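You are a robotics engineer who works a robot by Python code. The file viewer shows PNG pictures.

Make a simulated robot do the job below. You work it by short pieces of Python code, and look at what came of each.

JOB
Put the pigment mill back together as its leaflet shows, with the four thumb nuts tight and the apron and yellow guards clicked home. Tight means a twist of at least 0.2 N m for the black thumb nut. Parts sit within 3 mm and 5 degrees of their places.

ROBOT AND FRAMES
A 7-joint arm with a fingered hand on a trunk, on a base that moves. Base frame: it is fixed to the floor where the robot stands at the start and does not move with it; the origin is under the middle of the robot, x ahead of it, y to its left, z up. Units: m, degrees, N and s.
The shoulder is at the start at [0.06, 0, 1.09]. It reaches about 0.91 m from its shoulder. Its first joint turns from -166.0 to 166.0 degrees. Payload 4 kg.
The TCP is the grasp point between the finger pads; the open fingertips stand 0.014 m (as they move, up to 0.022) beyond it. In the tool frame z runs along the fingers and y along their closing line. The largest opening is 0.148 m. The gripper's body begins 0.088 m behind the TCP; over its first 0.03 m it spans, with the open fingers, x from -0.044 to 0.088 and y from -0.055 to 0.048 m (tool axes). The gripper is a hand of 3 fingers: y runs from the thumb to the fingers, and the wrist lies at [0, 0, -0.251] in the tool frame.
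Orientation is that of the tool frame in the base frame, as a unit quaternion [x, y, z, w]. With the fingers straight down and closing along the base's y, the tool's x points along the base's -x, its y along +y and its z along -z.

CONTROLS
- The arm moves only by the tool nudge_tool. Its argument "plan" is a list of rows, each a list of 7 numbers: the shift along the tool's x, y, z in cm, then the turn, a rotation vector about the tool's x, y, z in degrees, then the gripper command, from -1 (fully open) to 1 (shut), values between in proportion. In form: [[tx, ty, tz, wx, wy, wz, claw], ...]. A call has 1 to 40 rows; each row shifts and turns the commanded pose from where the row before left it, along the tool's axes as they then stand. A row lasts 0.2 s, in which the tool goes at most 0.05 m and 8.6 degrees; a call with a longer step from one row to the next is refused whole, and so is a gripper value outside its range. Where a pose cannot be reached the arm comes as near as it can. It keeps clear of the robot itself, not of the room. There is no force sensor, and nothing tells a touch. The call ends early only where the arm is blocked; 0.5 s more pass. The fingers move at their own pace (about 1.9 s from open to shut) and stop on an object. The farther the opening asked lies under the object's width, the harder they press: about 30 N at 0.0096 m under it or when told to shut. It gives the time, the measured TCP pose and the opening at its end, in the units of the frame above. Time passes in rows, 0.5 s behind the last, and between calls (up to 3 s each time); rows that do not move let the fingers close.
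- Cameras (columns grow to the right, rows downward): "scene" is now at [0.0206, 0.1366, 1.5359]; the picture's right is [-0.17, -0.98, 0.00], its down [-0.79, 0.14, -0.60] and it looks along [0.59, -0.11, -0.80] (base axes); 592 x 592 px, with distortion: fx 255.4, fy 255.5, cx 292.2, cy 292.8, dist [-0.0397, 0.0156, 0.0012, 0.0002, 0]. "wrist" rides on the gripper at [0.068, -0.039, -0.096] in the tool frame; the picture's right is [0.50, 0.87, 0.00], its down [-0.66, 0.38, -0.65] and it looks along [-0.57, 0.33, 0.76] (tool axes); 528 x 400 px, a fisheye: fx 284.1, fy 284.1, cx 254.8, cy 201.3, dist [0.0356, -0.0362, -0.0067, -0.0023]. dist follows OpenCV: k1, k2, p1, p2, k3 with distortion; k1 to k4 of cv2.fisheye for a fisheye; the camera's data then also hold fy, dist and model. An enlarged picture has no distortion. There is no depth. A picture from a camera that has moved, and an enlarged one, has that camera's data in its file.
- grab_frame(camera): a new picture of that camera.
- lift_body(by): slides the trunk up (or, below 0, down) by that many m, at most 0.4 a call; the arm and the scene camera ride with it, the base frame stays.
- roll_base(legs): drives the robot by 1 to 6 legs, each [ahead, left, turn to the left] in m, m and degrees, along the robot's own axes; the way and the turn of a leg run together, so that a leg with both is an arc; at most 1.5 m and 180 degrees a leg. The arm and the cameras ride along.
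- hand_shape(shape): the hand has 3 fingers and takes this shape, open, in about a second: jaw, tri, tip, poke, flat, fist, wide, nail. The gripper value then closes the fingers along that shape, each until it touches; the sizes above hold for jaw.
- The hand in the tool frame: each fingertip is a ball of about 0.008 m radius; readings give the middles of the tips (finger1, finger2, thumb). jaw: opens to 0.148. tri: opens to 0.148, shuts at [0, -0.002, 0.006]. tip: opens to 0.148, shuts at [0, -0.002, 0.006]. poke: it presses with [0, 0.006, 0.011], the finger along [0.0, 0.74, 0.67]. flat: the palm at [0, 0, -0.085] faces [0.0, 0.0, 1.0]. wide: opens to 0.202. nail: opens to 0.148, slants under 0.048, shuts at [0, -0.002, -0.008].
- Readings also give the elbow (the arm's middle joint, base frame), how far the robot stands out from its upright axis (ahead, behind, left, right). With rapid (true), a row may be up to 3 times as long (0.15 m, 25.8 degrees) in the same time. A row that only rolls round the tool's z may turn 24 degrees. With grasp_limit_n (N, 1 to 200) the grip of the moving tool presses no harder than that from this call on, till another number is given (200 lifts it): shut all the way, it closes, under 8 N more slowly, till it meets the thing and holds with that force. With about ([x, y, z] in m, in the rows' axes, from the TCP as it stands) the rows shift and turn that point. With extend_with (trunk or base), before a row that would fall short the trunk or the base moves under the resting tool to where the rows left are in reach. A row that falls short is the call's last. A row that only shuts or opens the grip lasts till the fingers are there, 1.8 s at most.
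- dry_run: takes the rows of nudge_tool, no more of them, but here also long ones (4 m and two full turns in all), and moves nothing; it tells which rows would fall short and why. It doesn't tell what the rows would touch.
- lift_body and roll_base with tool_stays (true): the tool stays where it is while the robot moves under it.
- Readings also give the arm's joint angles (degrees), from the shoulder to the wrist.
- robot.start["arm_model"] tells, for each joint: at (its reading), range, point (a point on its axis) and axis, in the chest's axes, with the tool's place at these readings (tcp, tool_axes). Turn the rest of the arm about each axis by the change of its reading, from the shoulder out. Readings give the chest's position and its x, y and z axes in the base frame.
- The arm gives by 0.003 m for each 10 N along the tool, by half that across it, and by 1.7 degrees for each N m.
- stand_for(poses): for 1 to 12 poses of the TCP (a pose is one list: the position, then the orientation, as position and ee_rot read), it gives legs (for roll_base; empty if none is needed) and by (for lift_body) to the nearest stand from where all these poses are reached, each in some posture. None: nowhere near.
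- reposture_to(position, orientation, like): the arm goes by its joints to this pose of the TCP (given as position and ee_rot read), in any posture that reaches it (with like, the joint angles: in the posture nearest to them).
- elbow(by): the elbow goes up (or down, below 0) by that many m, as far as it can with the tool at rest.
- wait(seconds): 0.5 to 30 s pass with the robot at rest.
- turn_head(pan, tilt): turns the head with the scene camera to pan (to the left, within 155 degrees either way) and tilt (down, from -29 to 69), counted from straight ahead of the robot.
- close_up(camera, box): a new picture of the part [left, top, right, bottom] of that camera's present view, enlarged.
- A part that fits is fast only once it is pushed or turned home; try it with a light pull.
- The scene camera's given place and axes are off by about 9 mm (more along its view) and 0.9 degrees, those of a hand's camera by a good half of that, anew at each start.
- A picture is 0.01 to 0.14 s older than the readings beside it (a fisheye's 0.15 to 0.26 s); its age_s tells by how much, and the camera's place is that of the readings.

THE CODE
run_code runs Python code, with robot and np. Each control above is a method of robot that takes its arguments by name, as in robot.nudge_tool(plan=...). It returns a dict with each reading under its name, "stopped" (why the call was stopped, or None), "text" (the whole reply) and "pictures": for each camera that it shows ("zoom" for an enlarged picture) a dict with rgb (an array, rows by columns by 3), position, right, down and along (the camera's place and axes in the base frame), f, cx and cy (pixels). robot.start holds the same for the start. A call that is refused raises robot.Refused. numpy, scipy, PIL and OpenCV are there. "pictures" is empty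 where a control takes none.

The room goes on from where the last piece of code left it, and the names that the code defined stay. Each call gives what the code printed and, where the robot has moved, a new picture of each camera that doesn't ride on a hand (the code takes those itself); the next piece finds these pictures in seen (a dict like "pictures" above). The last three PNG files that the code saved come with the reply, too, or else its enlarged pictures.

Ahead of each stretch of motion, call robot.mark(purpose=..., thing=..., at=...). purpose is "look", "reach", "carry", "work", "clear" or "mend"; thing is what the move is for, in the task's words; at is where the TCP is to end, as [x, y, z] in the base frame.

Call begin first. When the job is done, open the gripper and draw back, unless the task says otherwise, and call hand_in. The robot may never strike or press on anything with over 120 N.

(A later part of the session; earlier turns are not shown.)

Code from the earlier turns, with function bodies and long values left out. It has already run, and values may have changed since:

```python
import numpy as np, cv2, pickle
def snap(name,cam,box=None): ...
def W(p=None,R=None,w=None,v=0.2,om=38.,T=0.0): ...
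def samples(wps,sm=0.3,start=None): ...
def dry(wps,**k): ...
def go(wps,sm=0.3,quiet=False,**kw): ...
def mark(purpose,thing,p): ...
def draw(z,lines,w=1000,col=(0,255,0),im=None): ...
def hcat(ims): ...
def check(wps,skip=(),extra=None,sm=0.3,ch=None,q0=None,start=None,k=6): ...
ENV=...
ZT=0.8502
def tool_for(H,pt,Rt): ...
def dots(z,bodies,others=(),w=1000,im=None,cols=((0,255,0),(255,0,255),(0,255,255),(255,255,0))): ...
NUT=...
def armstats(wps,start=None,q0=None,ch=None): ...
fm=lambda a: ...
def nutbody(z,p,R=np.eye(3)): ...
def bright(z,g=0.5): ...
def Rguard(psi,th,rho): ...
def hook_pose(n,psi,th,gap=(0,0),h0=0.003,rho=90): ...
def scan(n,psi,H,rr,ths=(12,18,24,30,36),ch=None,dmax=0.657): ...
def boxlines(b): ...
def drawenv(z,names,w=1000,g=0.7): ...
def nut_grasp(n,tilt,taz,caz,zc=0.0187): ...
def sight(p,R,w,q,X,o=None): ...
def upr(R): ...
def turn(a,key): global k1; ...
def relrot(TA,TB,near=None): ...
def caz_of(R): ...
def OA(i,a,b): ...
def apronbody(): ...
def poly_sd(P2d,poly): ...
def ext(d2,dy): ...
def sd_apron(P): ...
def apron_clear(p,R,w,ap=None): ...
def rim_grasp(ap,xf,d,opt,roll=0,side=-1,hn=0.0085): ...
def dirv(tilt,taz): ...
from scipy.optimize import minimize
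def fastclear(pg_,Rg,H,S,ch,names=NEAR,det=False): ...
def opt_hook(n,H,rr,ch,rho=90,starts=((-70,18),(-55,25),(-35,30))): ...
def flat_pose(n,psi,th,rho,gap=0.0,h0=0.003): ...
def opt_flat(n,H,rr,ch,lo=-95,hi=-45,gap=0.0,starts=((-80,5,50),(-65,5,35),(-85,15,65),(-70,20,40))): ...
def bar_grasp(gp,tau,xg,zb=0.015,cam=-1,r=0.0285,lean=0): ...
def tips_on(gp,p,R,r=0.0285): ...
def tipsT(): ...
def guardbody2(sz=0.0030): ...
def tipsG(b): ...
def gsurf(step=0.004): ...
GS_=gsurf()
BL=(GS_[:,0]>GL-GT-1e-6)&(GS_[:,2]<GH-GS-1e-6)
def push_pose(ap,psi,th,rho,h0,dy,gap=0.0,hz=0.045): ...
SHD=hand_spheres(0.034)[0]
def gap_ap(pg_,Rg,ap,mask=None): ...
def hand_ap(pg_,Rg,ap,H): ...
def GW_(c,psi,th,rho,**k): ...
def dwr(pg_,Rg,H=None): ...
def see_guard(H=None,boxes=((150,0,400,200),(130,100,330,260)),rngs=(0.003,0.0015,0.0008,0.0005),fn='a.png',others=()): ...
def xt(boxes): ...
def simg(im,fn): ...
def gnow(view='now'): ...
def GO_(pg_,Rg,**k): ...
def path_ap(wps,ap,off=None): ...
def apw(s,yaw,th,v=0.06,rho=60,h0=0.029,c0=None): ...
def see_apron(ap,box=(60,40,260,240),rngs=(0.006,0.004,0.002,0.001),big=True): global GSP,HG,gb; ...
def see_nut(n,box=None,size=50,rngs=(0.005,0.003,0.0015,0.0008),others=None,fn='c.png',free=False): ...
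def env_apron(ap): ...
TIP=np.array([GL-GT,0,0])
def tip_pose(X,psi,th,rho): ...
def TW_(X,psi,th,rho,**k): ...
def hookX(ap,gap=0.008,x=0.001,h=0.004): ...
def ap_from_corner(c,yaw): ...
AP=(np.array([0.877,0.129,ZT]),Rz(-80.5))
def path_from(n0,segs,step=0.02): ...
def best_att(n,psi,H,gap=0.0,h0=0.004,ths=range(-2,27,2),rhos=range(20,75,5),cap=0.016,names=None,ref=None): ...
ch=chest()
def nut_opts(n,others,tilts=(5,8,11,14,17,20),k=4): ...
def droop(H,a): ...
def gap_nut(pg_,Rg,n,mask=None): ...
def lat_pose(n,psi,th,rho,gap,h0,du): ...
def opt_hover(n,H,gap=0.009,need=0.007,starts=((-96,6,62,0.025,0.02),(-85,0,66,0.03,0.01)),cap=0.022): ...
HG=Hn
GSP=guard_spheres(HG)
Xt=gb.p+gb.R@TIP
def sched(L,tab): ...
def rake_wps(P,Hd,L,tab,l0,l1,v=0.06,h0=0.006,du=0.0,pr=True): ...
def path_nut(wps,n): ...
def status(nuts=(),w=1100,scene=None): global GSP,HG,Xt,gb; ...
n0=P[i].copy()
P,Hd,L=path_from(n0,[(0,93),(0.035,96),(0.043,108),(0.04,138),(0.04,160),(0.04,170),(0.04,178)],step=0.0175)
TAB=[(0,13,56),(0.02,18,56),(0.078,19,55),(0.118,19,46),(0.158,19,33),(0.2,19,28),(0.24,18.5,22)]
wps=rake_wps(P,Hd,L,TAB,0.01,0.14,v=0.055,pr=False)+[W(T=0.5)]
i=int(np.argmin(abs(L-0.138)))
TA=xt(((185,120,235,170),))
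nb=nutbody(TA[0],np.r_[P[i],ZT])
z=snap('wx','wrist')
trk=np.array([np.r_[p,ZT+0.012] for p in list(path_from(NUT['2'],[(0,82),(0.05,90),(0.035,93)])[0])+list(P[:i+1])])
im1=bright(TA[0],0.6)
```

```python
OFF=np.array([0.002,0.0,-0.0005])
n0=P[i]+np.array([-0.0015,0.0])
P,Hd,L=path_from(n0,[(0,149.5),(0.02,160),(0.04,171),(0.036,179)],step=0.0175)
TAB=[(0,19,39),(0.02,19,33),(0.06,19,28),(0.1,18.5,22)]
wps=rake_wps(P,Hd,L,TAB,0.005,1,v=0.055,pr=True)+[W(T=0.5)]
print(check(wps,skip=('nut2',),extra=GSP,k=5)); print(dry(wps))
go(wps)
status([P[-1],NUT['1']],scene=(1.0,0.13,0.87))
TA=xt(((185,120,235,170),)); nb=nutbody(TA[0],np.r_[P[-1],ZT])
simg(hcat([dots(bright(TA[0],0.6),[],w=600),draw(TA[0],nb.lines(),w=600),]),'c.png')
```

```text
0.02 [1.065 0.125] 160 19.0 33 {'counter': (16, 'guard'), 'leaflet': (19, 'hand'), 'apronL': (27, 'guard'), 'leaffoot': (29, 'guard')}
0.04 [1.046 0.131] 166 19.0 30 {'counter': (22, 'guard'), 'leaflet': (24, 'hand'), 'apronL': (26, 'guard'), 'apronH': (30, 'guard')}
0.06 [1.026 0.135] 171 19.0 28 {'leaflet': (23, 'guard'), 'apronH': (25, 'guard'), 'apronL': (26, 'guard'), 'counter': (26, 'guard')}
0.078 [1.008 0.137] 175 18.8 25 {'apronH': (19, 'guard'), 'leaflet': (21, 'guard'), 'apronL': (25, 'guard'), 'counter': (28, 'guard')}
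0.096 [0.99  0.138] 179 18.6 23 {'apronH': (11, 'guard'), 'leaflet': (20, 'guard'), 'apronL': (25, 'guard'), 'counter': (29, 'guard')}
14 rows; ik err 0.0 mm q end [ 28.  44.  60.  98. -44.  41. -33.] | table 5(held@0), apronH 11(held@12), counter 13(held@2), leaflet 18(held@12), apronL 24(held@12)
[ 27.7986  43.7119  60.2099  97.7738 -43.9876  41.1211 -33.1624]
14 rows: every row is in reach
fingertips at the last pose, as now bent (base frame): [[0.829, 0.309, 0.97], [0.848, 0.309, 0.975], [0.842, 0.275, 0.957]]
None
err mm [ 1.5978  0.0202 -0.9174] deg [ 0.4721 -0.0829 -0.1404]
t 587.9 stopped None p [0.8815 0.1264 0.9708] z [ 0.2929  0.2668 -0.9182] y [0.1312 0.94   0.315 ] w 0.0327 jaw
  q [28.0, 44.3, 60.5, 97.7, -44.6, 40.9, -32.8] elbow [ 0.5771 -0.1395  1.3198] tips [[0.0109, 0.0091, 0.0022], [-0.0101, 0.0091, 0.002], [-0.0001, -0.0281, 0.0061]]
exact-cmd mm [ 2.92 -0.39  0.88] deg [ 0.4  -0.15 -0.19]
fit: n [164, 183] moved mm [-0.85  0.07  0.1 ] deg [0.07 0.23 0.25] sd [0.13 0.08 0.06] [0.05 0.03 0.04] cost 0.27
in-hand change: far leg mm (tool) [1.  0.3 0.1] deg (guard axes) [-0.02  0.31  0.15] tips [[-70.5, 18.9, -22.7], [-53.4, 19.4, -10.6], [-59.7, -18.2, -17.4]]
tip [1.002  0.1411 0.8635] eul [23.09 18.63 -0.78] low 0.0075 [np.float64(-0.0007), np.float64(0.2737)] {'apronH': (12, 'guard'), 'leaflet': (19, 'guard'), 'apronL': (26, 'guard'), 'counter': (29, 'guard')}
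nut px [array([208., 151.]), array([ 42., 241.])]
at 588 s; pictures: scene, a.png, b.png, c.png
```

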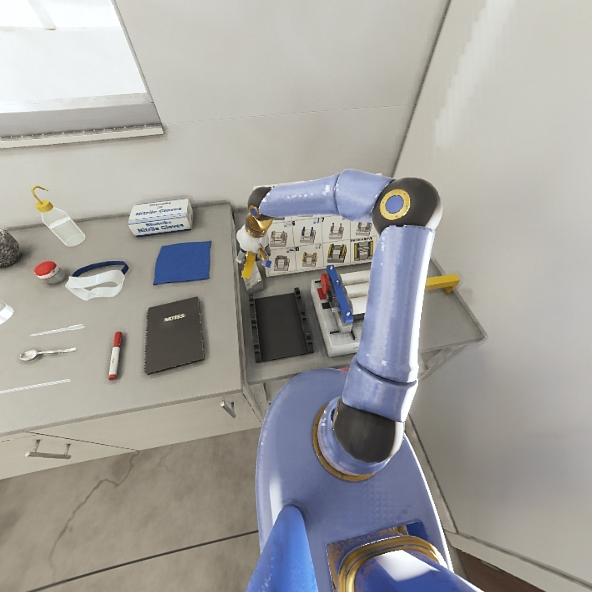

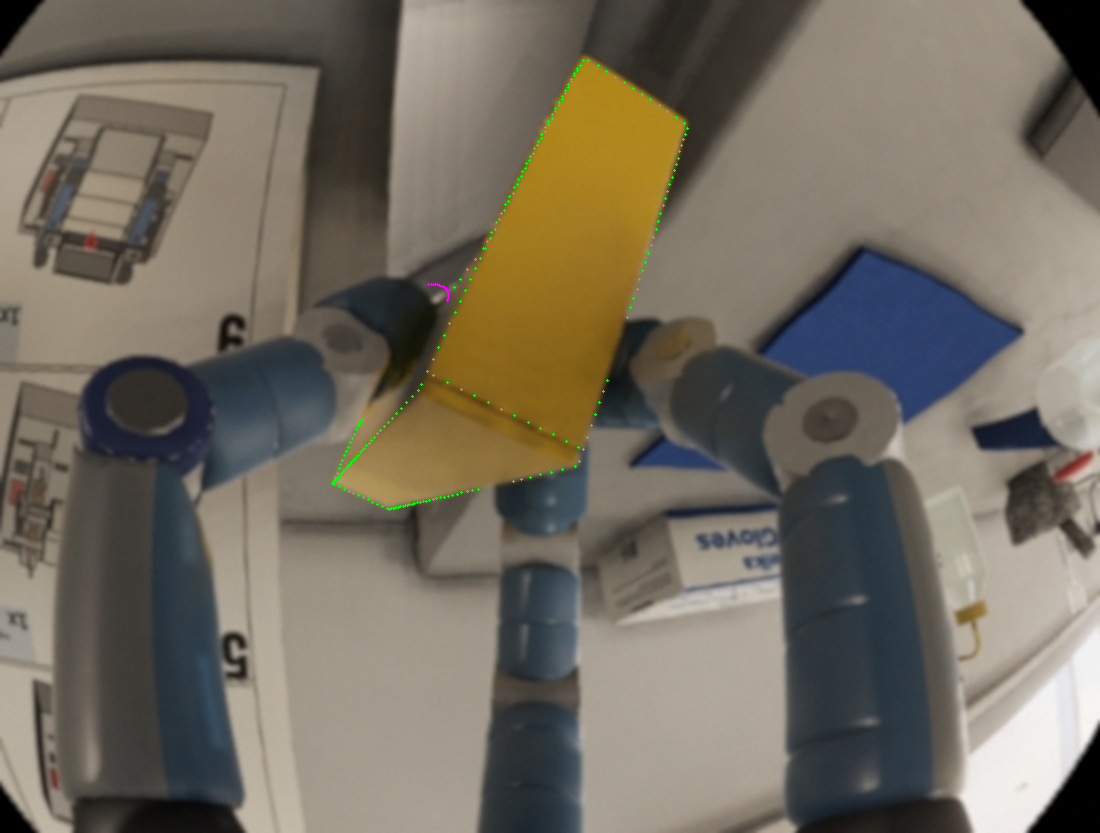

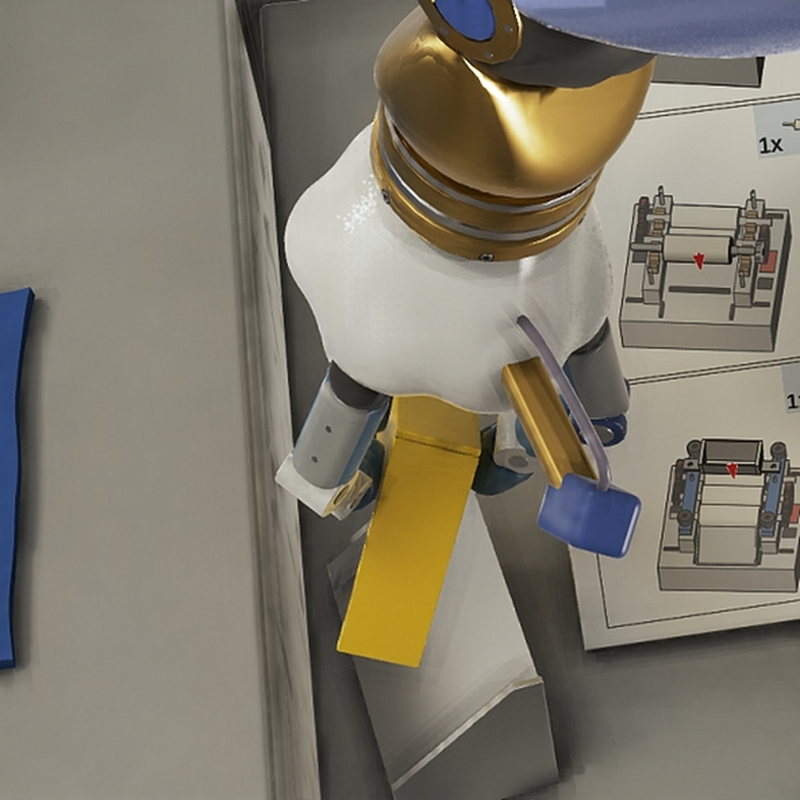

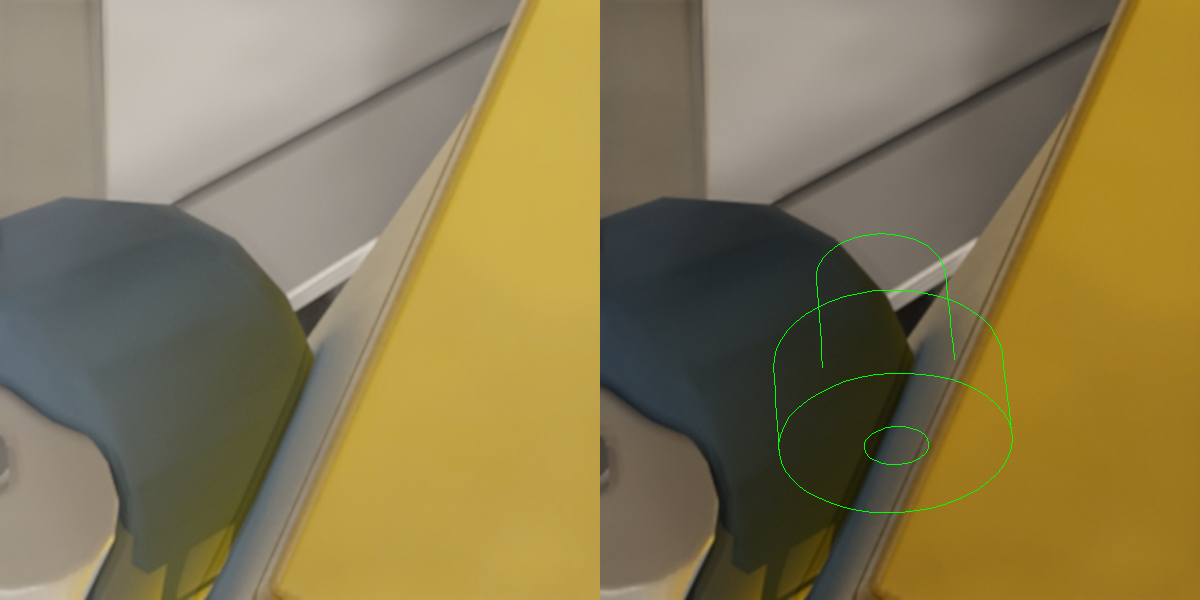

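```python
NUT['2']=np.r_[P[-1],ZT]; ENV['nut2']['c']=np.r_[P[-1],0.8627]
def opt_final(n,H,gap,h0,du,starts=((-80,0,66),(-76,-3,62)),ch_=None):
    c_=ch if ch_ is None else ch_
    f=lambda x:-min(0.025,fastclear(*lat_pose(n,*x,gap,h0,du),H,SHD,c_))+1e-3*max(0,x[2]-76)
    best=None
    for s0 in starts:
        r=minimize(f,s0,method='Nelder-Mead',options=dict(xatol=0.3,fatol=2e-4,initial_simplex=np.array([s0]+[np.add(s0,d) for d in np.diag([4,4,6])])))
        if best is None or r.fun<best.fun: best=r
    pg_,Rg=lat_pose(n,*best.x,gap,h0,du)
    return best.x.round(1),fastclear(pg_,Rg,H,SHD,c_,det=True),round((pg_+GS_@Rg.T)[~BL][:,2].min()-ZT,4)
for gap,h0,du in ((0.006,0.006,0),(0.006,0.010,0),(0.006,0.010,-0.004),(0.004,0.010,-0.004),(0.004,0.012,-0.004),(0.0,0.010,-0.004)):
    print(gap,h0,du,opt_final(NUT['1'],HG,gap,h0,du))
print(opt_hover(NUT['1'],HG,gap=0.006,need=0.006,starts=((-82,-2,70,0.03,-0.005),(-80,0,66,0.035,0.0))))
```

```text
0.006 0.006 0 (array([-80.3,   2. ,  69.1]), {'leaflet': (13, 'hand'), 'reach': (13, ''), 'tab': (13, ''), 'counter': (26, 'hand')}, np.float64(0.0121))
0.006 0.01 0 (array([-79.8,   0.3,  68.1]), {'tab': (13, ''), 'reach': (13, ''), 'leaflet': (14, 'hand'), 'counter': (27, 'hand')}, np.float64(0.0109))
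0.006 0.01 -0.004 (array([-80.2,   0.1,  67.3]), {'leaflet': (14, 'hand'), 'reach': (14, ''), 'tab': (14, ''), 'counter': (27, 'hand')}, np.float64(0.0104))
0.004 0.01 -0.004 (array([-79.9,  -0.2,  66.4]), {'leaflet': (15, 'hand'), 'reach': (15, ''), 'tab': (15, ''), 'counter': (25, 'hand')}, np.float64(0.0094))
0.004 0.012 -0.004 (array([-80. ,  -0.4,  67. ]), {'tab': (15, ''), 'leaflet': (15, 'hand'), 'reach': (15, ''), 'counter': (25, 'hand')}, np.float64(0.0109))
0.0 0.01 -0.004 (array([-79.6,   0.2,  66.2]), {'leaflet': (16, 'hand'), 'tab': (16, ''), 'reach': (17, ''), 'counter': (22, 'hand')}, np.float64(0.0106))
(array([-82.405,  -2.076,  74.334,   0.04 ,  -0.014]), (np.float64(0.0159), {'counter': (22, 'hand'), 'leaflet': (22, 'hand'), 'reach': (24, ''), 'tab': (25, '')}))
at 588 s; pictures: none, as the robot has not moved
```

```python
pH,RH=lat_pose(NUT['1'],-81.5,-1,72,0.009,0.034,-0.008); print(pH+RH@TIP,fastclear(pH,RH,HG,SHD,ch,det=True))
wps=[TW_(Xt+np.array([0.012,0,0.008]),-1,18,23,v=0.08),TW_((1.045,0.145,0.915),-12,17,24,v=0.15),TW_((1.135,0.11,0.93),-46,14,42,v=0.17,om=45),
     TW_((1.195,0.035,0.92),-69,10,59,v=0.15,om=45),TW_((1.222,-0.035,0.902),-76,4,67,v=0.12),W(T=0.5)]
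print(path_ap(wps,AP)); print(path_nut(wps,NUT['2'])); print(fm(armstats(wps)))
print([round(1000*fastclear(s[0]+OFF+s[1]@HG[0],s[1]@HG[1],HG,SHD,ch)) for s in samples(wps)])
print(check(wps,skip=('nut2',),extra=GSP,k=7)); print(dry(wps))
pF,RF=lat_pose(NUT['1'],-80.3,2,68,0.008,0.008,0)
print(dry(wps[:-1]+[GO_(pH,RH,v=0.08),GO_(pF,RF,v=0.05)]))
print(check(wps[:-1]+[GO_(pH,RH,v=0.08),GO_(pF,RF,v=0.05)],skip=('nut2',),extra=GSP,k=7))
```

```text
[ 1.2488 -0.1112  0.8969] {'leaflet': (15, 'hand'), 'reach': (22, ''), 'tab': (26, ''), 'counter': (27, 'hand')}
[24, 28, 44, 67, 83, 83, 90, 104, 120, 131, 136, 142, 151, 157, 160, 165, 170, 171, 171, 171]
[-1, 2, 15, 35, 57, 76, 94, 104, 109, 113, 115, 117, 121, 119, 115, 116, 119, 119, 119, 119]
{'n': 19.0, 'err': 0.0, 'elv': -0.138, 'elz': 1.19, 'q2': 41.364, 'q4': 97.82, 'rate': 14.126, 'travel': 384.375, 'qend': array([-24.,  67.,  -6.,  55., -84.,  37.,  99.]), 'el': array([0.64, 0.08, 1.19])}
[20, 20, 22, 27, 35, 38, 43, 52, 52, 50, 45, 44, 40, 31, 28, 31, 20, 19, 19, 19]
19 rows; ik err 0.0 mm q end [-24.  67.  -6.  55. -84.  37.  99.] | table 5(held@0), apronH 11(held@0), leaflet 18(held@1), counter 20(cam@17), apronL 25(held@0), nut1 45(held@17), leaffoot 45(held@0)
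[-24.437   66.8338  -6.3145  55.0092 -84.0538  36.6847  98.941 ]
19 rows: every row is in reach
fingertips at the last pose, as now bent (base frame): [[1.096, 0.326, 0.953], [1.094, 0.306, 0.957], [1.083, 0.311, 0.92]]
None
23 rows: every row is in reach
fingertips at the last pose, as now bent (base frame): [[1.151, 0.268, 0.916], [1.147, 0.249, 0.92], [1.137, 0.253, 0.883]]
None
23 rows; ik err 0.0 mm q end [-17.  80.  -5.  35. -80.  38.  90.] | table 5(held@0), counter 6(cam@18), nut1 9(held@20), leaflet 9(wrist@23), apronH 11(held@0), apronL 25(held@0), wallB 33(held@23)
[-17.488   80.4841  -4.5713  34.7453 -80.2187  38.3912  89.8524]
at 588 s; pictures: scene
```

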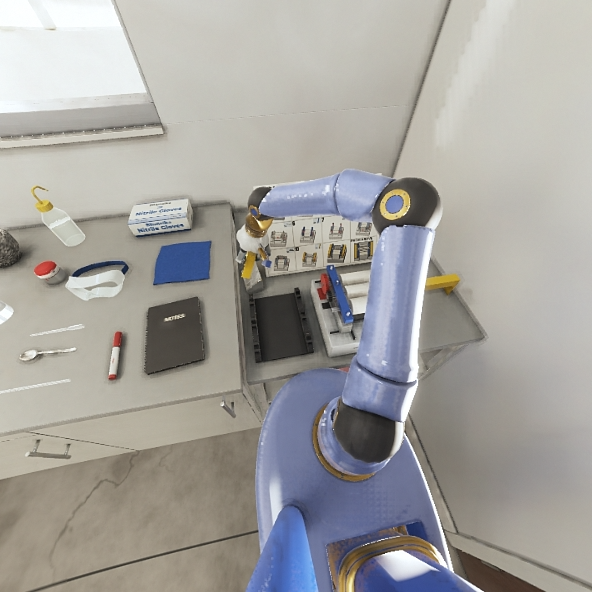

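```python
mark('reach','thumb nut (with the guard as a rake)',tool_for(HG,pF,RF)[0])
go(wps,rapid=True)
status([NUT['1']],scene=(0.98,0.11,0.95))
z=snap('wx','wrist'); simg(drawenv(z,['leaffoot','counter','leaflet'],w=1100),'c.png')
```

```text
err mm [ 2.2318  1.3612 -1.6499] deg [ 0.3979 -0.095  -0.1323]
t 591.8 stopped None p [1.1316 0.093  0.9465] z [ 0.8421 -0.347  -0.4129] y [0.4494 0.0281 0.8929] w 0.0327 jaw
  q [-23.5, 67.1, -4.2, 54.5, -85.8, 37.6, 99.3] elbow [0.642  0.0779 1.1868] tips [[0.0109, 0.0091, 0.0022], [-0.0101, 0.0091, 0.002], [-0.0001, -0.0281, 0.0061]]
exact-cmd mm [ 2.15  1.04 -0.48] deg [ 0.31 -0.21 -0.01]
fit: n [154, 181] moved mm [ 0.2 -0.8 -1.8] deg [-0.13  1.43  0.11] sd [0.1  0.14 0.07] [0.03 0.06 0.05] cost 0.43
in-hand change: far leg mm (tool) [-0.3 -1.3  1.3] deg (guard axes) [-1.42  0.09 -0.2 ] tips [[-71.6, 18.8, -21.7], [-54.5, 19.1, -9.5], [-60.7, -18.4, -17.2]]
tip [ 1.2225 -0.0345  0.8995] eul [ 65.86   4.47 -75.99] low 0.0369 [np.float64(0.0451)] {'counter': (19, 'hand'), 'leaflet': (32, 'hand'), 'cloth': (52, 'hand'), 'leaffoot': (55, 'hand')}
nut px [array([175., 155.])]
at 592 s; pictures: scene, a.png, b.png, c.png
```

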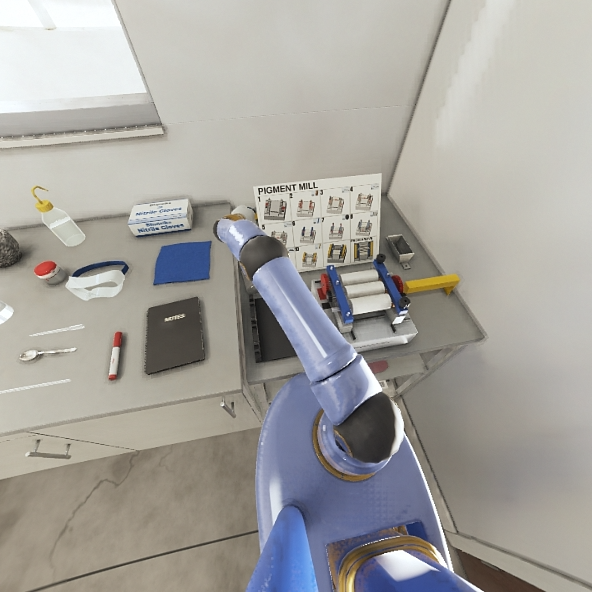

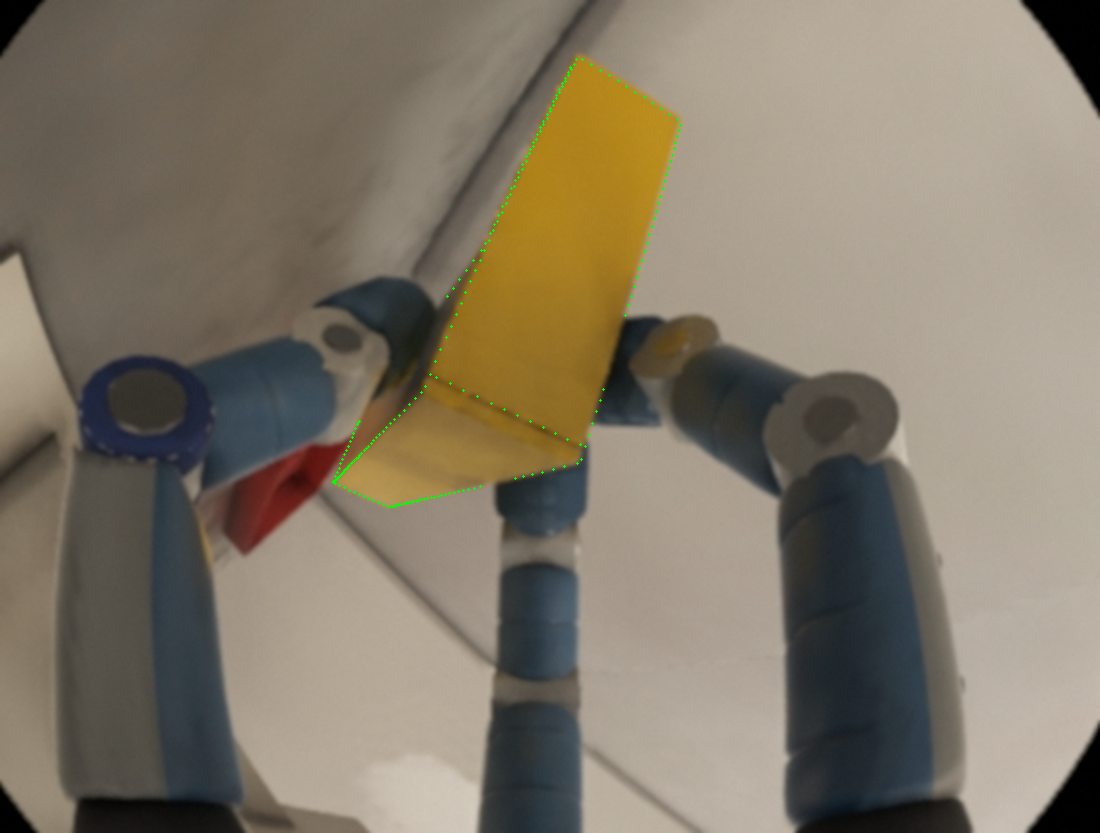

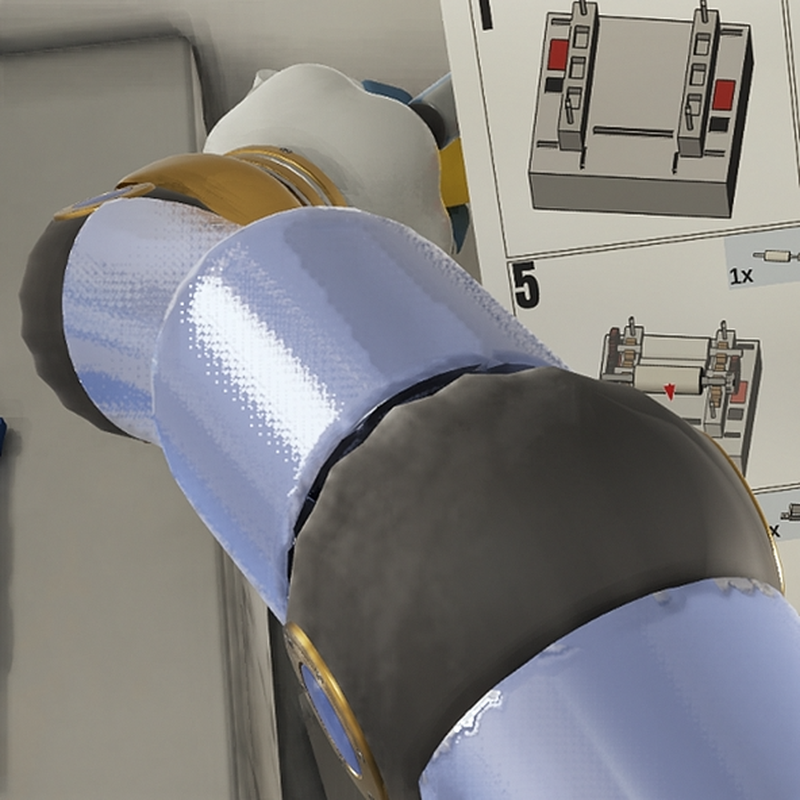

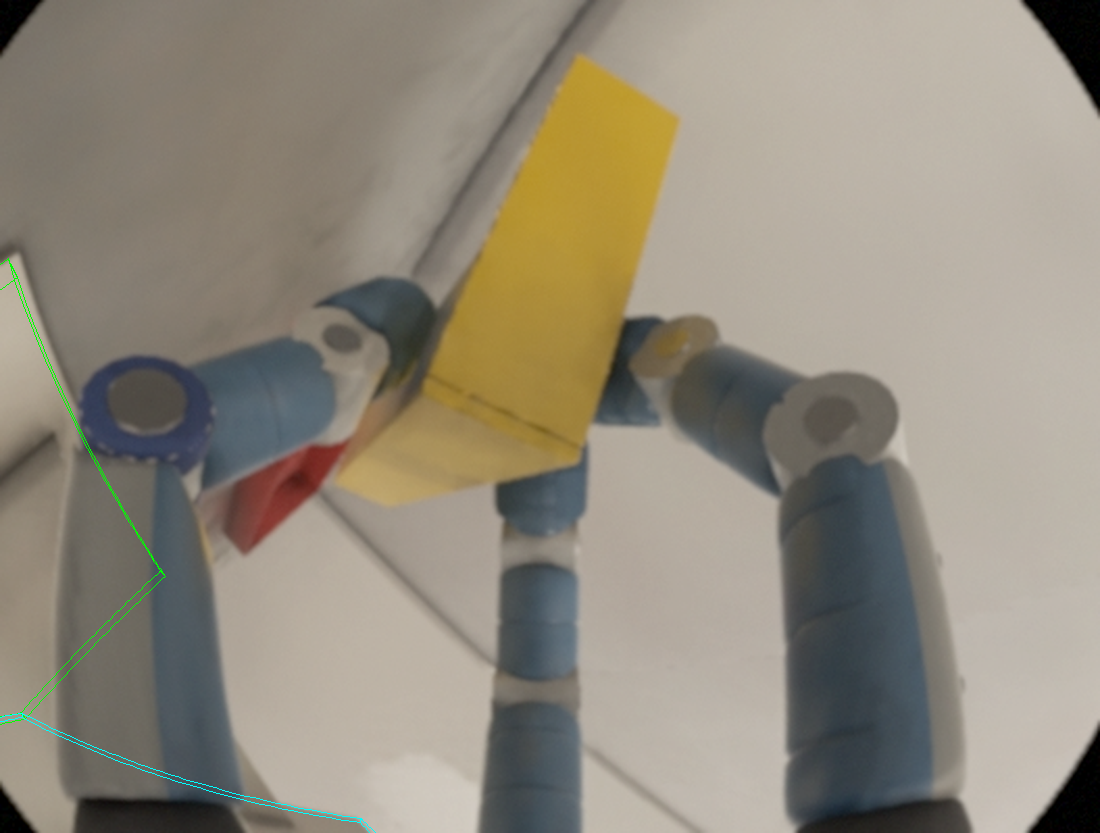

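```python
OFF=np.array([0.0025,0.0007,-0.001])
P,Hd,L=path_from(NUT['1'],[(0,100),(0.03,102),(0.04,108),(0.05,119),(0.05,133),(0.05,145),(0.05,156),(0.04,166)],step=0.0175)
for p,h,l in zip(P,Hd,L): print(round(l,3),p.round(3),round(h),best_att(p,h-180,HG,h0=0.007,cap=0.014,ths=range(0,24,2),rhos=range(24,76,4)))
```

```text
0.0 [ 1.236 -0.091] 100 (2, 68, {'tab': (14, ''), 'leaflet': (16, 'hand'), 'reach': (18, ''), 'counter': (21, 'hand')})
0.015 [ 1.233 -0.076] 101 (6, 68, {'leaflet': (13, 'hand'), 'counter': (13, 'hand'), 'tab': (27, ''), 'reach': (33, '')})
0.03 [ 1.23  -0.062] 102 (8, 60, {'leaflet': (14, 'hand'), 'reach': (15, ''), 'counter': (23, 'hand'), 'wallB': (40, 'guard')})
0.05 [ 1.225 -0.042] 105 (6, 56, {'counter': (16, 'hand'), 'reach': (19, ''), 'leaflet': (24, 'hand'), 'wallB': (44, 'guard')})
0.07 [ 1.22  -0.023] 108 (6, 56, {'counter': (15, 'hand'), 'leaflet': (29, 'hand'), 'leaffoot': (45, 'hand'), 'reach': (45, '')})
0.087 [ 1.214 -0.007] 112 (4, 48, {'counter': (19, 'hand'), 'reach': (31, ''), 'leaflet': (38, 'hand'), 'tab': (50, '')})
0.103 [1.207 0.008] 115 (2, 44, {'counter': (16, 'hand'), 'reach': (39, ''), 'leaflet': (43, 'hand'), 'tab': (48, '')})
0.12 [1.2   0.023] 119 (8, 52, {'counter': (14, 'guard'), 'leaflet': (17, 'hand'), 'tab': (56, ''), 'leaffoot': (57, 'hand')})
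0.137 [1.191 0.037] 124 (14, 36, {'leaflet': (13, 'hand'), 'counter': (16, 'guard'), 'reach': (26, ''), 'wallB': (75, 'guard')})
0.153 [1.181 0.051] 128 (14, 32, {'counter': (12, 'guard'), 'leaflet': (16, 'hand'), 'reach': (29, ''), 'leaffoot': (79, 'guard')})
0.17 [1.17  0.063] 133 (16, 28, {'counter': (11, 'guard'), 'leaflet': (14, 'hand'), 'reach': (22, ''), 'cloth': (76, 'guard')})
0.187 [1.159 0.075] 137 (18, 24, {'reach': (10, ''), 'counter': (14, 'guard'), 'leaflet': (15, 'hand'), 'cloth': (72, 'guard')})
0.203 [1.146 0.086] 141 (18, 24, {'counter': (13, 'guard'), 'leaflet': (15, 'hand'), 'reach': (43, ''), 'cloth': (68, 'guard')})
0.22 [1.133 0.096] 145 (20, 24, {'leaflet': (13, 'hand'), 'counter': (18, 'guard'), 'reach': (59, ''), 'leaffoot': (67, 'guard')})
0.237 [1.119 0.105] 149 (20, 24, {'leaflet': (14, 'hand'), 'counter': (18, 'guard'), 'leaffoot': (55, 'guard'), 'cloth': (67, 'guard')})
0.253 [1.104 0.113] 152 (20, 24, {'leaflet': (13, 'hand'), 'counter': (18, 'guard'), 'leaffoot': (45, 'guard'), 'apronL': (52, 'guard')})
0.27 [1.089 0.121] 156 (20, 28, {'leaflet': (14, 'hand'), 'counter': (18, 'guard'), 'leaffoot': (38, 'guard'), 'apronL': (39, 'guard')})
0.29 [1.071 0.128] 161 (18, 28, {'counter': (15, 'guard'), 'leaflet': (20, 'hand'), 'apronL': (25, 'guard'), 'apronH': (33, 'guard')})
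0.31 [1.052 0.134] 166 (16, 36, {'counter': (15, 'guard'), 'apronL': (20, 'guard'), 'leaflet': (21, 'hand'), 'apronH': (27, 'guard')})
at 592 s; pictures: none, as the robot has not moved
```

```python
P,Hd,L=path_from(NUT['1'],[(0,100),(0.03,102),(0.04,107),(0.05,114),(0.05,129),(0.045,150),(0.045,167),(0.065,174)],step=0.0175)
TAB=[(0,2,68),(0.015,5.5,65),(0.03,8,60),(0.07,8.5,55),(0.10,11,52),(0.12,15,46),(0.17,18,34),(0.215,19,22),(0.26,19,12),(0.33,19,22)]
wr=rake_wps(P,Hd,L,TAB,0,1,h0=0.007)
```

```text
0.0 [ 1.236 -0.091] 100 2.0 68 {'tab': (14, ''), 'reach': (16, ''), 'leaflet': (16, 'hand'), 'counter': (20, 'hand')}
0.015 [ 1.233 -0.076] 101 5.5 65 {'leaflet': (15, 'hand'), 'counter': (15, 'hand'), 'reach': (22, ''), 'tab': (31, '')}
0.03 [ 1.23  -0.062] 102 8.0 60 {'reach': (13, ''), 'leaflet': (15, 'hand'), 'counter': (23, 'hand'), 'wallB': (40, 'guard')}
0.05 [ 1.225 -0.042] 104 8.2 58 {'leaflet': (19, 'hand'), 'reach': (22, ''), 'counter': (23, 'hand'), 'wallB': (44, 'guard')}
0.07 [ 1.22  -0.023] 107 8.5 55 {'leaflet': (27, 'hand'), 'counter': (28, 'hand'), 'reach': (30, ''), 'wallB': (49, 'guard')}
0.087 [ 1.215 -0.007] 109 9.9 53 {'leaflet': (28, 'hand'), 'counter': (37, 'hand'), 'reach': (41, ''), 'wallB': (53, 'guard')}
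0.103 [1.209 0.009] 112 11.7 51 {'leaflet': (26, 'hand'), 'counter': (26, 'guard'), 'reach': (46, ''), 'wallB': (59, 'guard')}
0.12 [1.203 0.024] 114 15.0 46 {'counter': (16, 'guard'), 'leaflet': (23, 'hand'), 'reach': (27, ''), 'wallB': (65, 'guard')}
0.137 [1.195 0.039] 119 16.0 42 {'counter': (10, 'guard'), 'leaflet': (18, 'hand'), 'reach': (32, ''), 'wallB': (72, 'guard')}
0.153 [1.186 0.053] 124 17.0 38 {'counter': (9, 'guard'), 'leaflet': (16, 'hand'), 'reach': (33, ''), 'wallB': (80, 'guard')}
0.17 [1.177 0.066] 129 18.0 34 {'counter': (11, 'guard'), 'leaflet': (16, 'hand'), 'reach': (30, ''), 'cloth': (76, 'guard')}
0.185 [1.166 0.078] 136 18.3 30 {'leaflet': (10, 'hand'), 'counter': (12, 'guard'), 'reach': (37, ''), 'cloth': (69, 'guard')}
0.2 [1.155 0.087] 143 18.7 26 {'leaflet': (7, 'hand'), 'counter': (16, 'guard'), 'reach': (43, ''), 'cloth': (72, 'guard')}
0.215 [1.142 0.096] 150 19.0 22 {'leaflet': (4, 'hand'), 'counter': (23, 'guard'), 'reach': (51, ''), 'leaffoot': (73, 'guard')}
0.23 [1.129 0.102] 156 19.0 19 {'leaflet': (3, 'hand'), 'counter': (23, 'guard'), 'apronH': (58, 'guard'), 'reach': (63, '')}
0.245 [1.115 0.108] 161 19.0 15 {'leaflet': (-4, 'hand'), 'counter': (24, 'guard'), 'apronH': (38, 'guard'), 'apronL': (46, 'guard')}
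0.26 [1.101 0.112] 167 19.0 12 {'leaflet': (-10, 'hand'), 'apronH': (20, 'guard'), 'counter': (29, 'guard'), 'apronL': (33, 'guard')}
0.276 [1.085 0.115] 169 19.0 14 {'leaflet': (-5, 'hand'), 'apronH': (9, 'guard'), 'apronL': (27, 'guard'), 'counter': (31, 'guard')}
0.293 [1.069 0.118] 170 19.0 17 {'leaflet': (1, 'hand'), 'apronH': (9, 'guard'), 'leaffoot': (27, 'guard'), 'apronL': (27, 'guard')}
0.309 [1.053 0.121] 172 19.0 19 {'leaflet': (7, 'hand'), 'apronH': (9, 'guard'), 'leaffoot': (27, 'guard'), 'apronL': (27, 'guard')}
0.325 [1.037 0.123] 174 19.0 21 {'apronH': (9, 'guard'), 'leaflet': (13, 'guard'), 'apronL': (27, 'guard'), 'leaffoot': (29, 'guard')}
at 592 s; pictures: none, as the robot has not moved
```

```python
P,Hd,L=path_from(NUT['1'],[(0,100),(0.03,102),(0.04,107),(0.05,114),(0.05,126),(0.045,141),(0.045,156),(0.04,168),(0.035,176)],step=0.0175)
TAB=[(0,2,68),(0.015,5.5,65),(0.03,8,60),(0.07,8.5,55),(0.10,11,52),(0.12,15,47),(0.14,17,43),(0.17,18.5,37),(0.215,19,28),(0.26,19,20),(0.30,19,18),(0.335,19,22)]
wr=rake_wps(P,Hd,L,TAB,0.1,1,h0=0.007)
pF,RF=lat_pose(NUT['1'],-80.3,1.5,68,0.008,0.008,0)
pH,RH=lat_pose(NUT['1'],-81.5,-0.5,71,0.009,0.034,-0.006)
app=[GO_(pH+np.array([-0.006,0.035,0.004]),Rguard(-79,2.5,68),v=0.08),GO_(pH,RH,v=0.07),GO_(pF,RF,v=0.05),W(T=0.5)]
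print(path_nut(app,NUT['1'])); print([round(1000*fastclear(s[0]+OFF+s[1]@HG[0],s[1]@HG[1],HG,SHD,ch)) for s in samples(app)])
print(check(app,skip=('nut1',),extra=GSP,k=7)); print(dry(app))
```

```text
0.103 [1.209 0.009] 112 11.7 51 {'leaflet': (26, 'hand'), 'counter': (26, 'guard'), 'reach': (47, ''), 'wallB': (59, 'guard')}
0.12 [1.203 0.024] 114 15.0 47 {'counter': (16, 'guard'), 'leaflet': (22, 'hand'), 'reach': (34, ''), 'wallB': (65, 'guard')}
0.137 [1.195 0.039] 118 16.7 44 {'counter': (10, 'guard'), 'leaflet': (18, 'hand'), 'reach': (37, ''), 'wallB': (71, 'guard')}
0.153 [1.187 0.053] 122 17.7 40 {'counter': (10, 'guard'), 'leaflet': (18, 'hand'), 'reach': (37, ''), 'wallB': (80, 'guard')}
0.17 [1.178 0.067] 126 18.5 37 {'counter': (13, 'guard'), 'leaflet': (20, 'hand'), 'reach': (36, ''), 'cloth': (73, 'guard')}
0.185 [1.168 0.079] 131 18.7 34 {'counter': (13, 'guard'), 'leaflet': (19, 'hand'), 'reach': (44, ''), 'cloth': (64, 'guard')}
0.2 [1.158 0.09 ] 136 18.8 31 {'counter': (14, 'guard'), 'leaflet': (19, 'hand'), 'reach': (51, ''), 'cloth': (58, 'guard')}
0.215 [1.147 0.1  ] 141 19.0 28 {'counter': (14, 'guard'), 'leaflet': (21, 'hand'), 'cloth': (57, 'guard'), 'reach': (58, '')}
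0.23 [1.135 0.109] 146 19.0 25 {'counter': (14, 'guard'), 'leaflet': (23, 'hand'), 'cloth': (57, 'guard'), 'leaffoot': (70, 'guard')}
0.245 [1.122 0.117] 151 19.0 23 {'counter': (14, 'guard'), 'leaflet': (21, 'hand'), 'cloth': (60, 'guard'), 'leaffoot': (61, 'guard')}
0.26 [1.108 0.123] 156 19.0 20 {'counter': (16, 'guard'), 'leaflet': (16, 'hand'), 'apronL': (48, 'guard'), 'apronH': (51, 'guard')}
0.28 [1.09 0.13] 162 19.0 19 {'leaflet': (14, 'hand'), 'counter': (20, 'guard'), 'apronL': (31, 'guard'), 'apronH': (32, 'guard')}
0.3 [1.07  0.136] 168 19.0 18 {'leaflet': (16, 'hand'), 'counter': (22, 'guard'), 'apronH': (22, 'guard'), 'apronL': (27, 'guard')}
0.318 [1.053 0.139] 172 19.0 20 {'apronH': (18, 'guard'), 'leaflet': (19, 'hand'), 'counter': (24, 'guard'), 'apronL': (27, 'guard')}
0.335 [1.036 0.14 ] 176 19.0 22 {'apronH': (14, 'guard'), 'leaflet': (23, 'hand'), 'apronL': (27, 'guard'), 'counter': (28, 'guard')}
[44, 40, 28, 15, 9, 9, 10, 10, 8, 8, 8, 8, 8]
[19, 17, 12, 9, 8, 12, 18, 15, 13, 13, 13, 13, 13]
12 rows; ik err 0.0 mm q end [-18.  80.  -5.  37. -84.  39.  95.] | table 8(held@10), counter 10(cam@4), leaflet 11(wrist@10), leaffoot 32(th@10), wallB 34(held@10), tray 38(held@10), rib 40(palm@10)
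[-17.9061  80.1771  -4.9217  36.8183 -84.4066  38.6662  94.8464]
12 rows: every row is in reach
fingertips at the last pose, as now bent (base frame): [[1.149, 0.269, 0.915], [1.145, 0.249, 0.919], [1.136, 0.254, 0.882]]
None
at 592 s; pictures: scene
```

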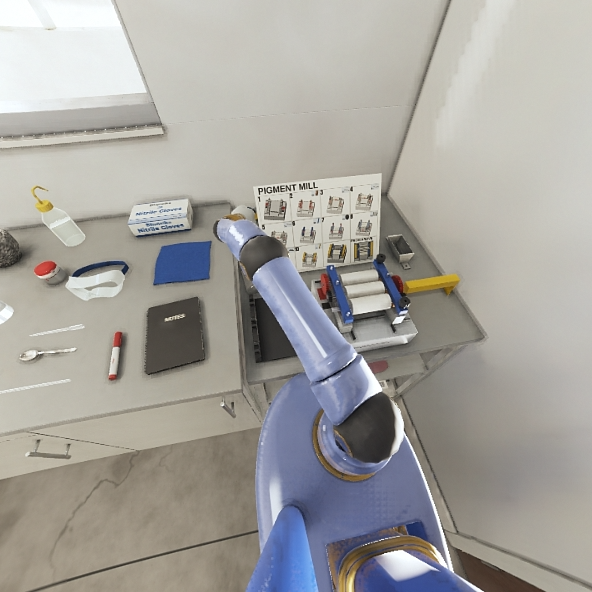

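```python
app=[GO_(pH+np.array([-0.005,0.028,0.007]),Rguard(-80,3.5,67.5),v=0.08),GO_(pH,RH,v=0.07),GO_(pF,RF,v=0.05),W(T=0.5)]
cl=[round(1000*fastclear(s[0]+OFF+s[1]@HG[0],s[1]@HG[1],HG,SHD,ch)) for s in samples(app)]
print(path_nut(app,NUT['1'])); print(cl)
if min(cl)>=9:
    go(app)
    status([NUT['1']],scene=(0.98,0.11,1.0))
```

```text
[44, 40, 27, 15, 11, 10, 10, 10, 8, 8, 8, 8, 8]
[19, 18, 16, 14, 16, 17, 18, 15, 13, 13, 13, 13, 13]
err mm [ 0.8131  0.9644 -1.5423] deg [ 0.3702 -0.3314 -0.161 ]
t 594.4 stopped None p [1.1698 0.0268 0.9085] z [ 0.8327 -0.4271 -0.3524] y [0.4023 0.0294 0.915 ] w 0.0327 jaw
  q [-18.2, 80.8, -5.6, 35.8, -83.3, 38.6, 94.7] elbow [0.6649 0.0498 1.1086] tips [[0.0109, 0.0091, 0.0022], [-0.0101, 0.0091, 0.002], [-0.0001, -0.0281, 0.0061]]
exact-cmd mm [ 1.69  0.61 -1.26] deg [ 0.41 -0.3  -0.23]
fit: n [150, 182] moved mm [ 0.04 -0.78 -0.19] deg [ 0.19  0.17 -0.27] sd [0.09 0.15 0.08] [0.03 0.07 0.05] cost 0.43
in-hand change: far leg mm (tool) [-0.7 -0.6  0.2] deg (guard axes) [-0.12 -0.17 -0.31] tips [[-72.3, 18.5, -21.4], [-55.2, 18.8, -9.3], [-61.2, -18.7, -17.1]]
tip [ 1.2529 -0.1102  0.8694] eul [ 68.23   2.07 -80.8 ] low 0.0067 [np.float64(0.0085)] {'leaflet': (12, 'hand'), 'tab': (13, ''), 'reach': (16, ''), 'counter': (27, 'hand')}
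nut px [array([195., 155.])]
at 594 s; pictures: scene, a.png, b.png
```

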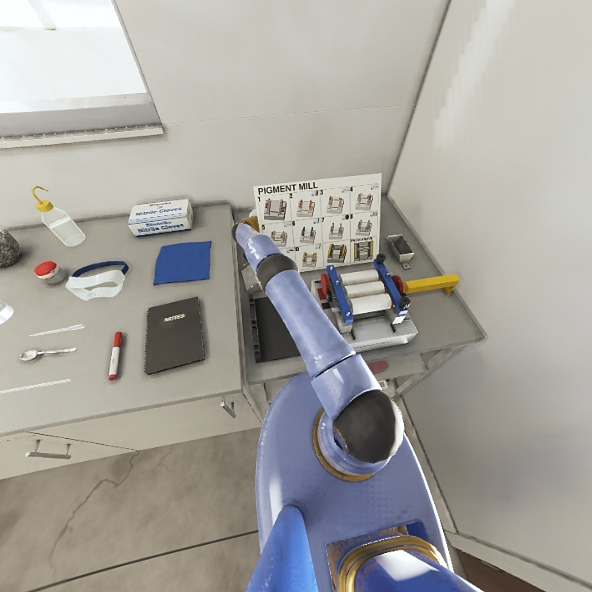

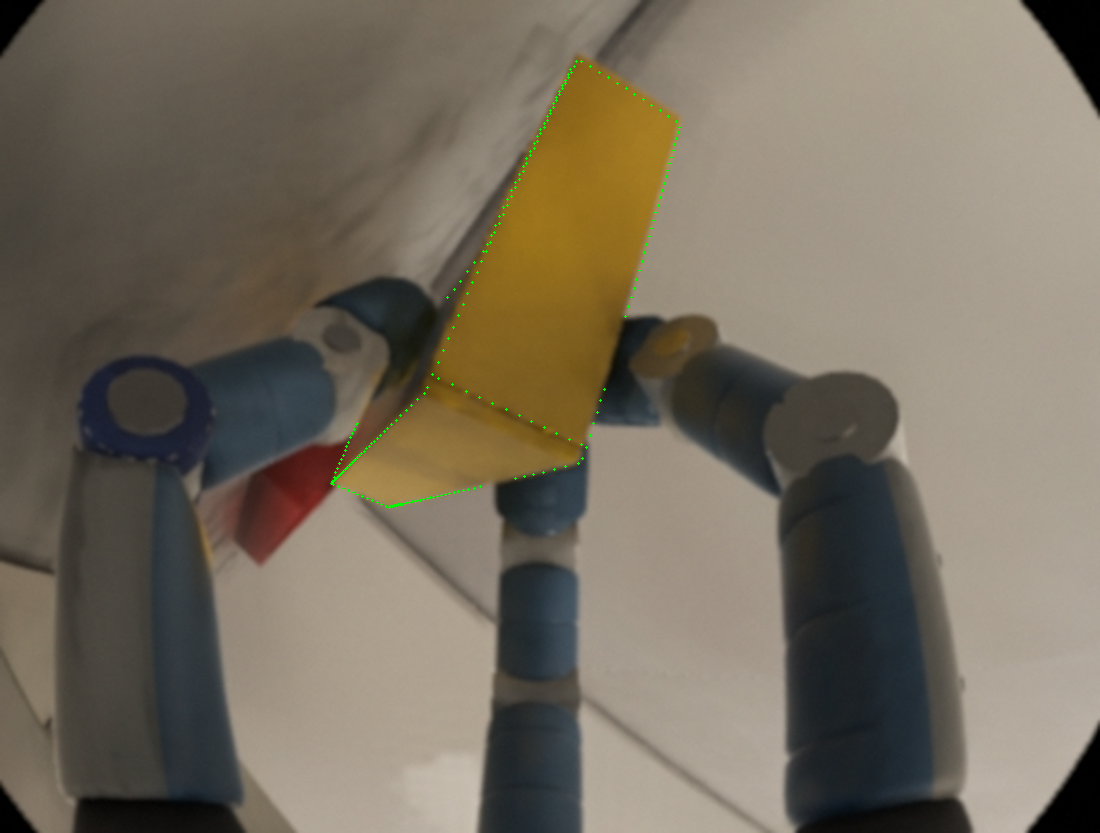

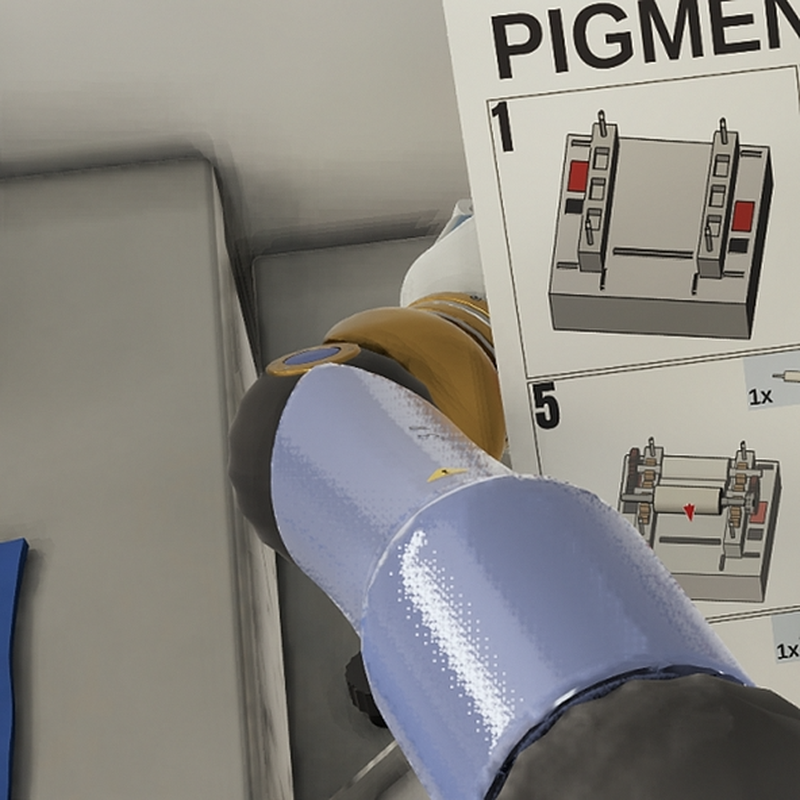

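```python
OFF=np.array([0.0023,0.0004,-0.001])
wps=rake_wps(P,Hd,L,TAB,0,0.186,v=0.055,h0=0.007,pr=False)+[W(T=0.5)]
cl=[round(1000*fastclear(s[0]+OFF+s[1]@HG[0],s[1]@HG[1],HG,SHD,ch)) for s in samples(wps)]; print(cl)
print(check(wps,skip=('nut1',),extra=GSP,k=5)); print(dry(wps))
if min(cl)>=8:
    mark('work','thumb nut (raking it out from behind the leaflet)',wps[-2]['p'])
    go(wps)
    i=int(np.argmin(abs(L-0.185)))
    status([P[i],NUT['1']],scene=(1.15,0.09,0.87))
    TA=xt(((185,120,235,170),)); nb=nutbody(TA[0],np.r_[P[i],ZT])
    simg(hcat([dots(bright(TA[0],0.6),[],w=600),draw(TA[0],nb.lines(),w=600),]),'c.png')
```

```text
[12, 14, 15, 14, 15, 15, 18, 21, 25, 28, 27, 25, 18, 12, 9, 10, 12, 13, 13, 13, 13, 13]
21 rows; ik err 0.0 mm q end [ -3.  62.  37.  48. -51.  49.  12.] | table 7(held@4), counter 9(held@14), leaflet 11(wrist@0), leaffoot 31(th@1), wallB 34(held@0)
[ -2.8127  62.371   37.4451  47.733  -50.9489  49.357   12.4231]
21 rows: every row is in reach
fingertips at the last pose, as now bent (base frame): [[1.029, 0.372, 0.973], [1.04, 0.356, 0.977], [1.013, 0.343, 0.953]]
None
err mm [ 2.5999 -0.0177 -1.2481] deg [ 0.36    0.226  -0.3132]
t 598.7 stopped None p [1.0796 0.1463 0.971 ] z [ 0.5317  0.0506 -0.8454] y [0.7575 0.4181 0.5014] w 0.0331 jaw
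  q [-3.4, 62.7, 36.4, 46.7, -49.4, 49.3, 11.7] elbow [ 0.6561 -0.0098  1.2224] tips [[0.0109, 0.0091, 0.0022], [-0.0101, 0.0091, 0.002], [-0.0001, -0.0281, 0.0061]]
exact-cmd mm [ 2.62 -0.58 -1.34] deg [ 0.26  0.15 -0.2 ]
fit: n [162, 177] moved mm [-1.45  2.61  0.  ] deg [0.96 0.34 1.08] sd [0.14 0.1  0.07] [0.04 0.06 0.04] cost 0.42
in-hand change: far leg mm (tool) [3.8 0.7 1.4] deg (guard axes) [0.01 1.42 0.42] tips [[-70.9, 19.0, -22.1], [-54.0, 19.2, -9.5], [-60.1, -18.2, -17.5]]
tip [1.1811 0.0776 0.863 ] eul [ 34.47  19.9  -47.96] low 0.0047 [np.float64(-0.0023), np.float64(0.134)] {'counter': (14, 'guard'), 'leaflet': (17, 'hand'), 'reach': (46, ''), 'cloth': (63, 'guard')}
nut px [array([201., 150.]), array([142., 235.])]
at 599 s; pictures: scene, a.png, b.png, c.png
```

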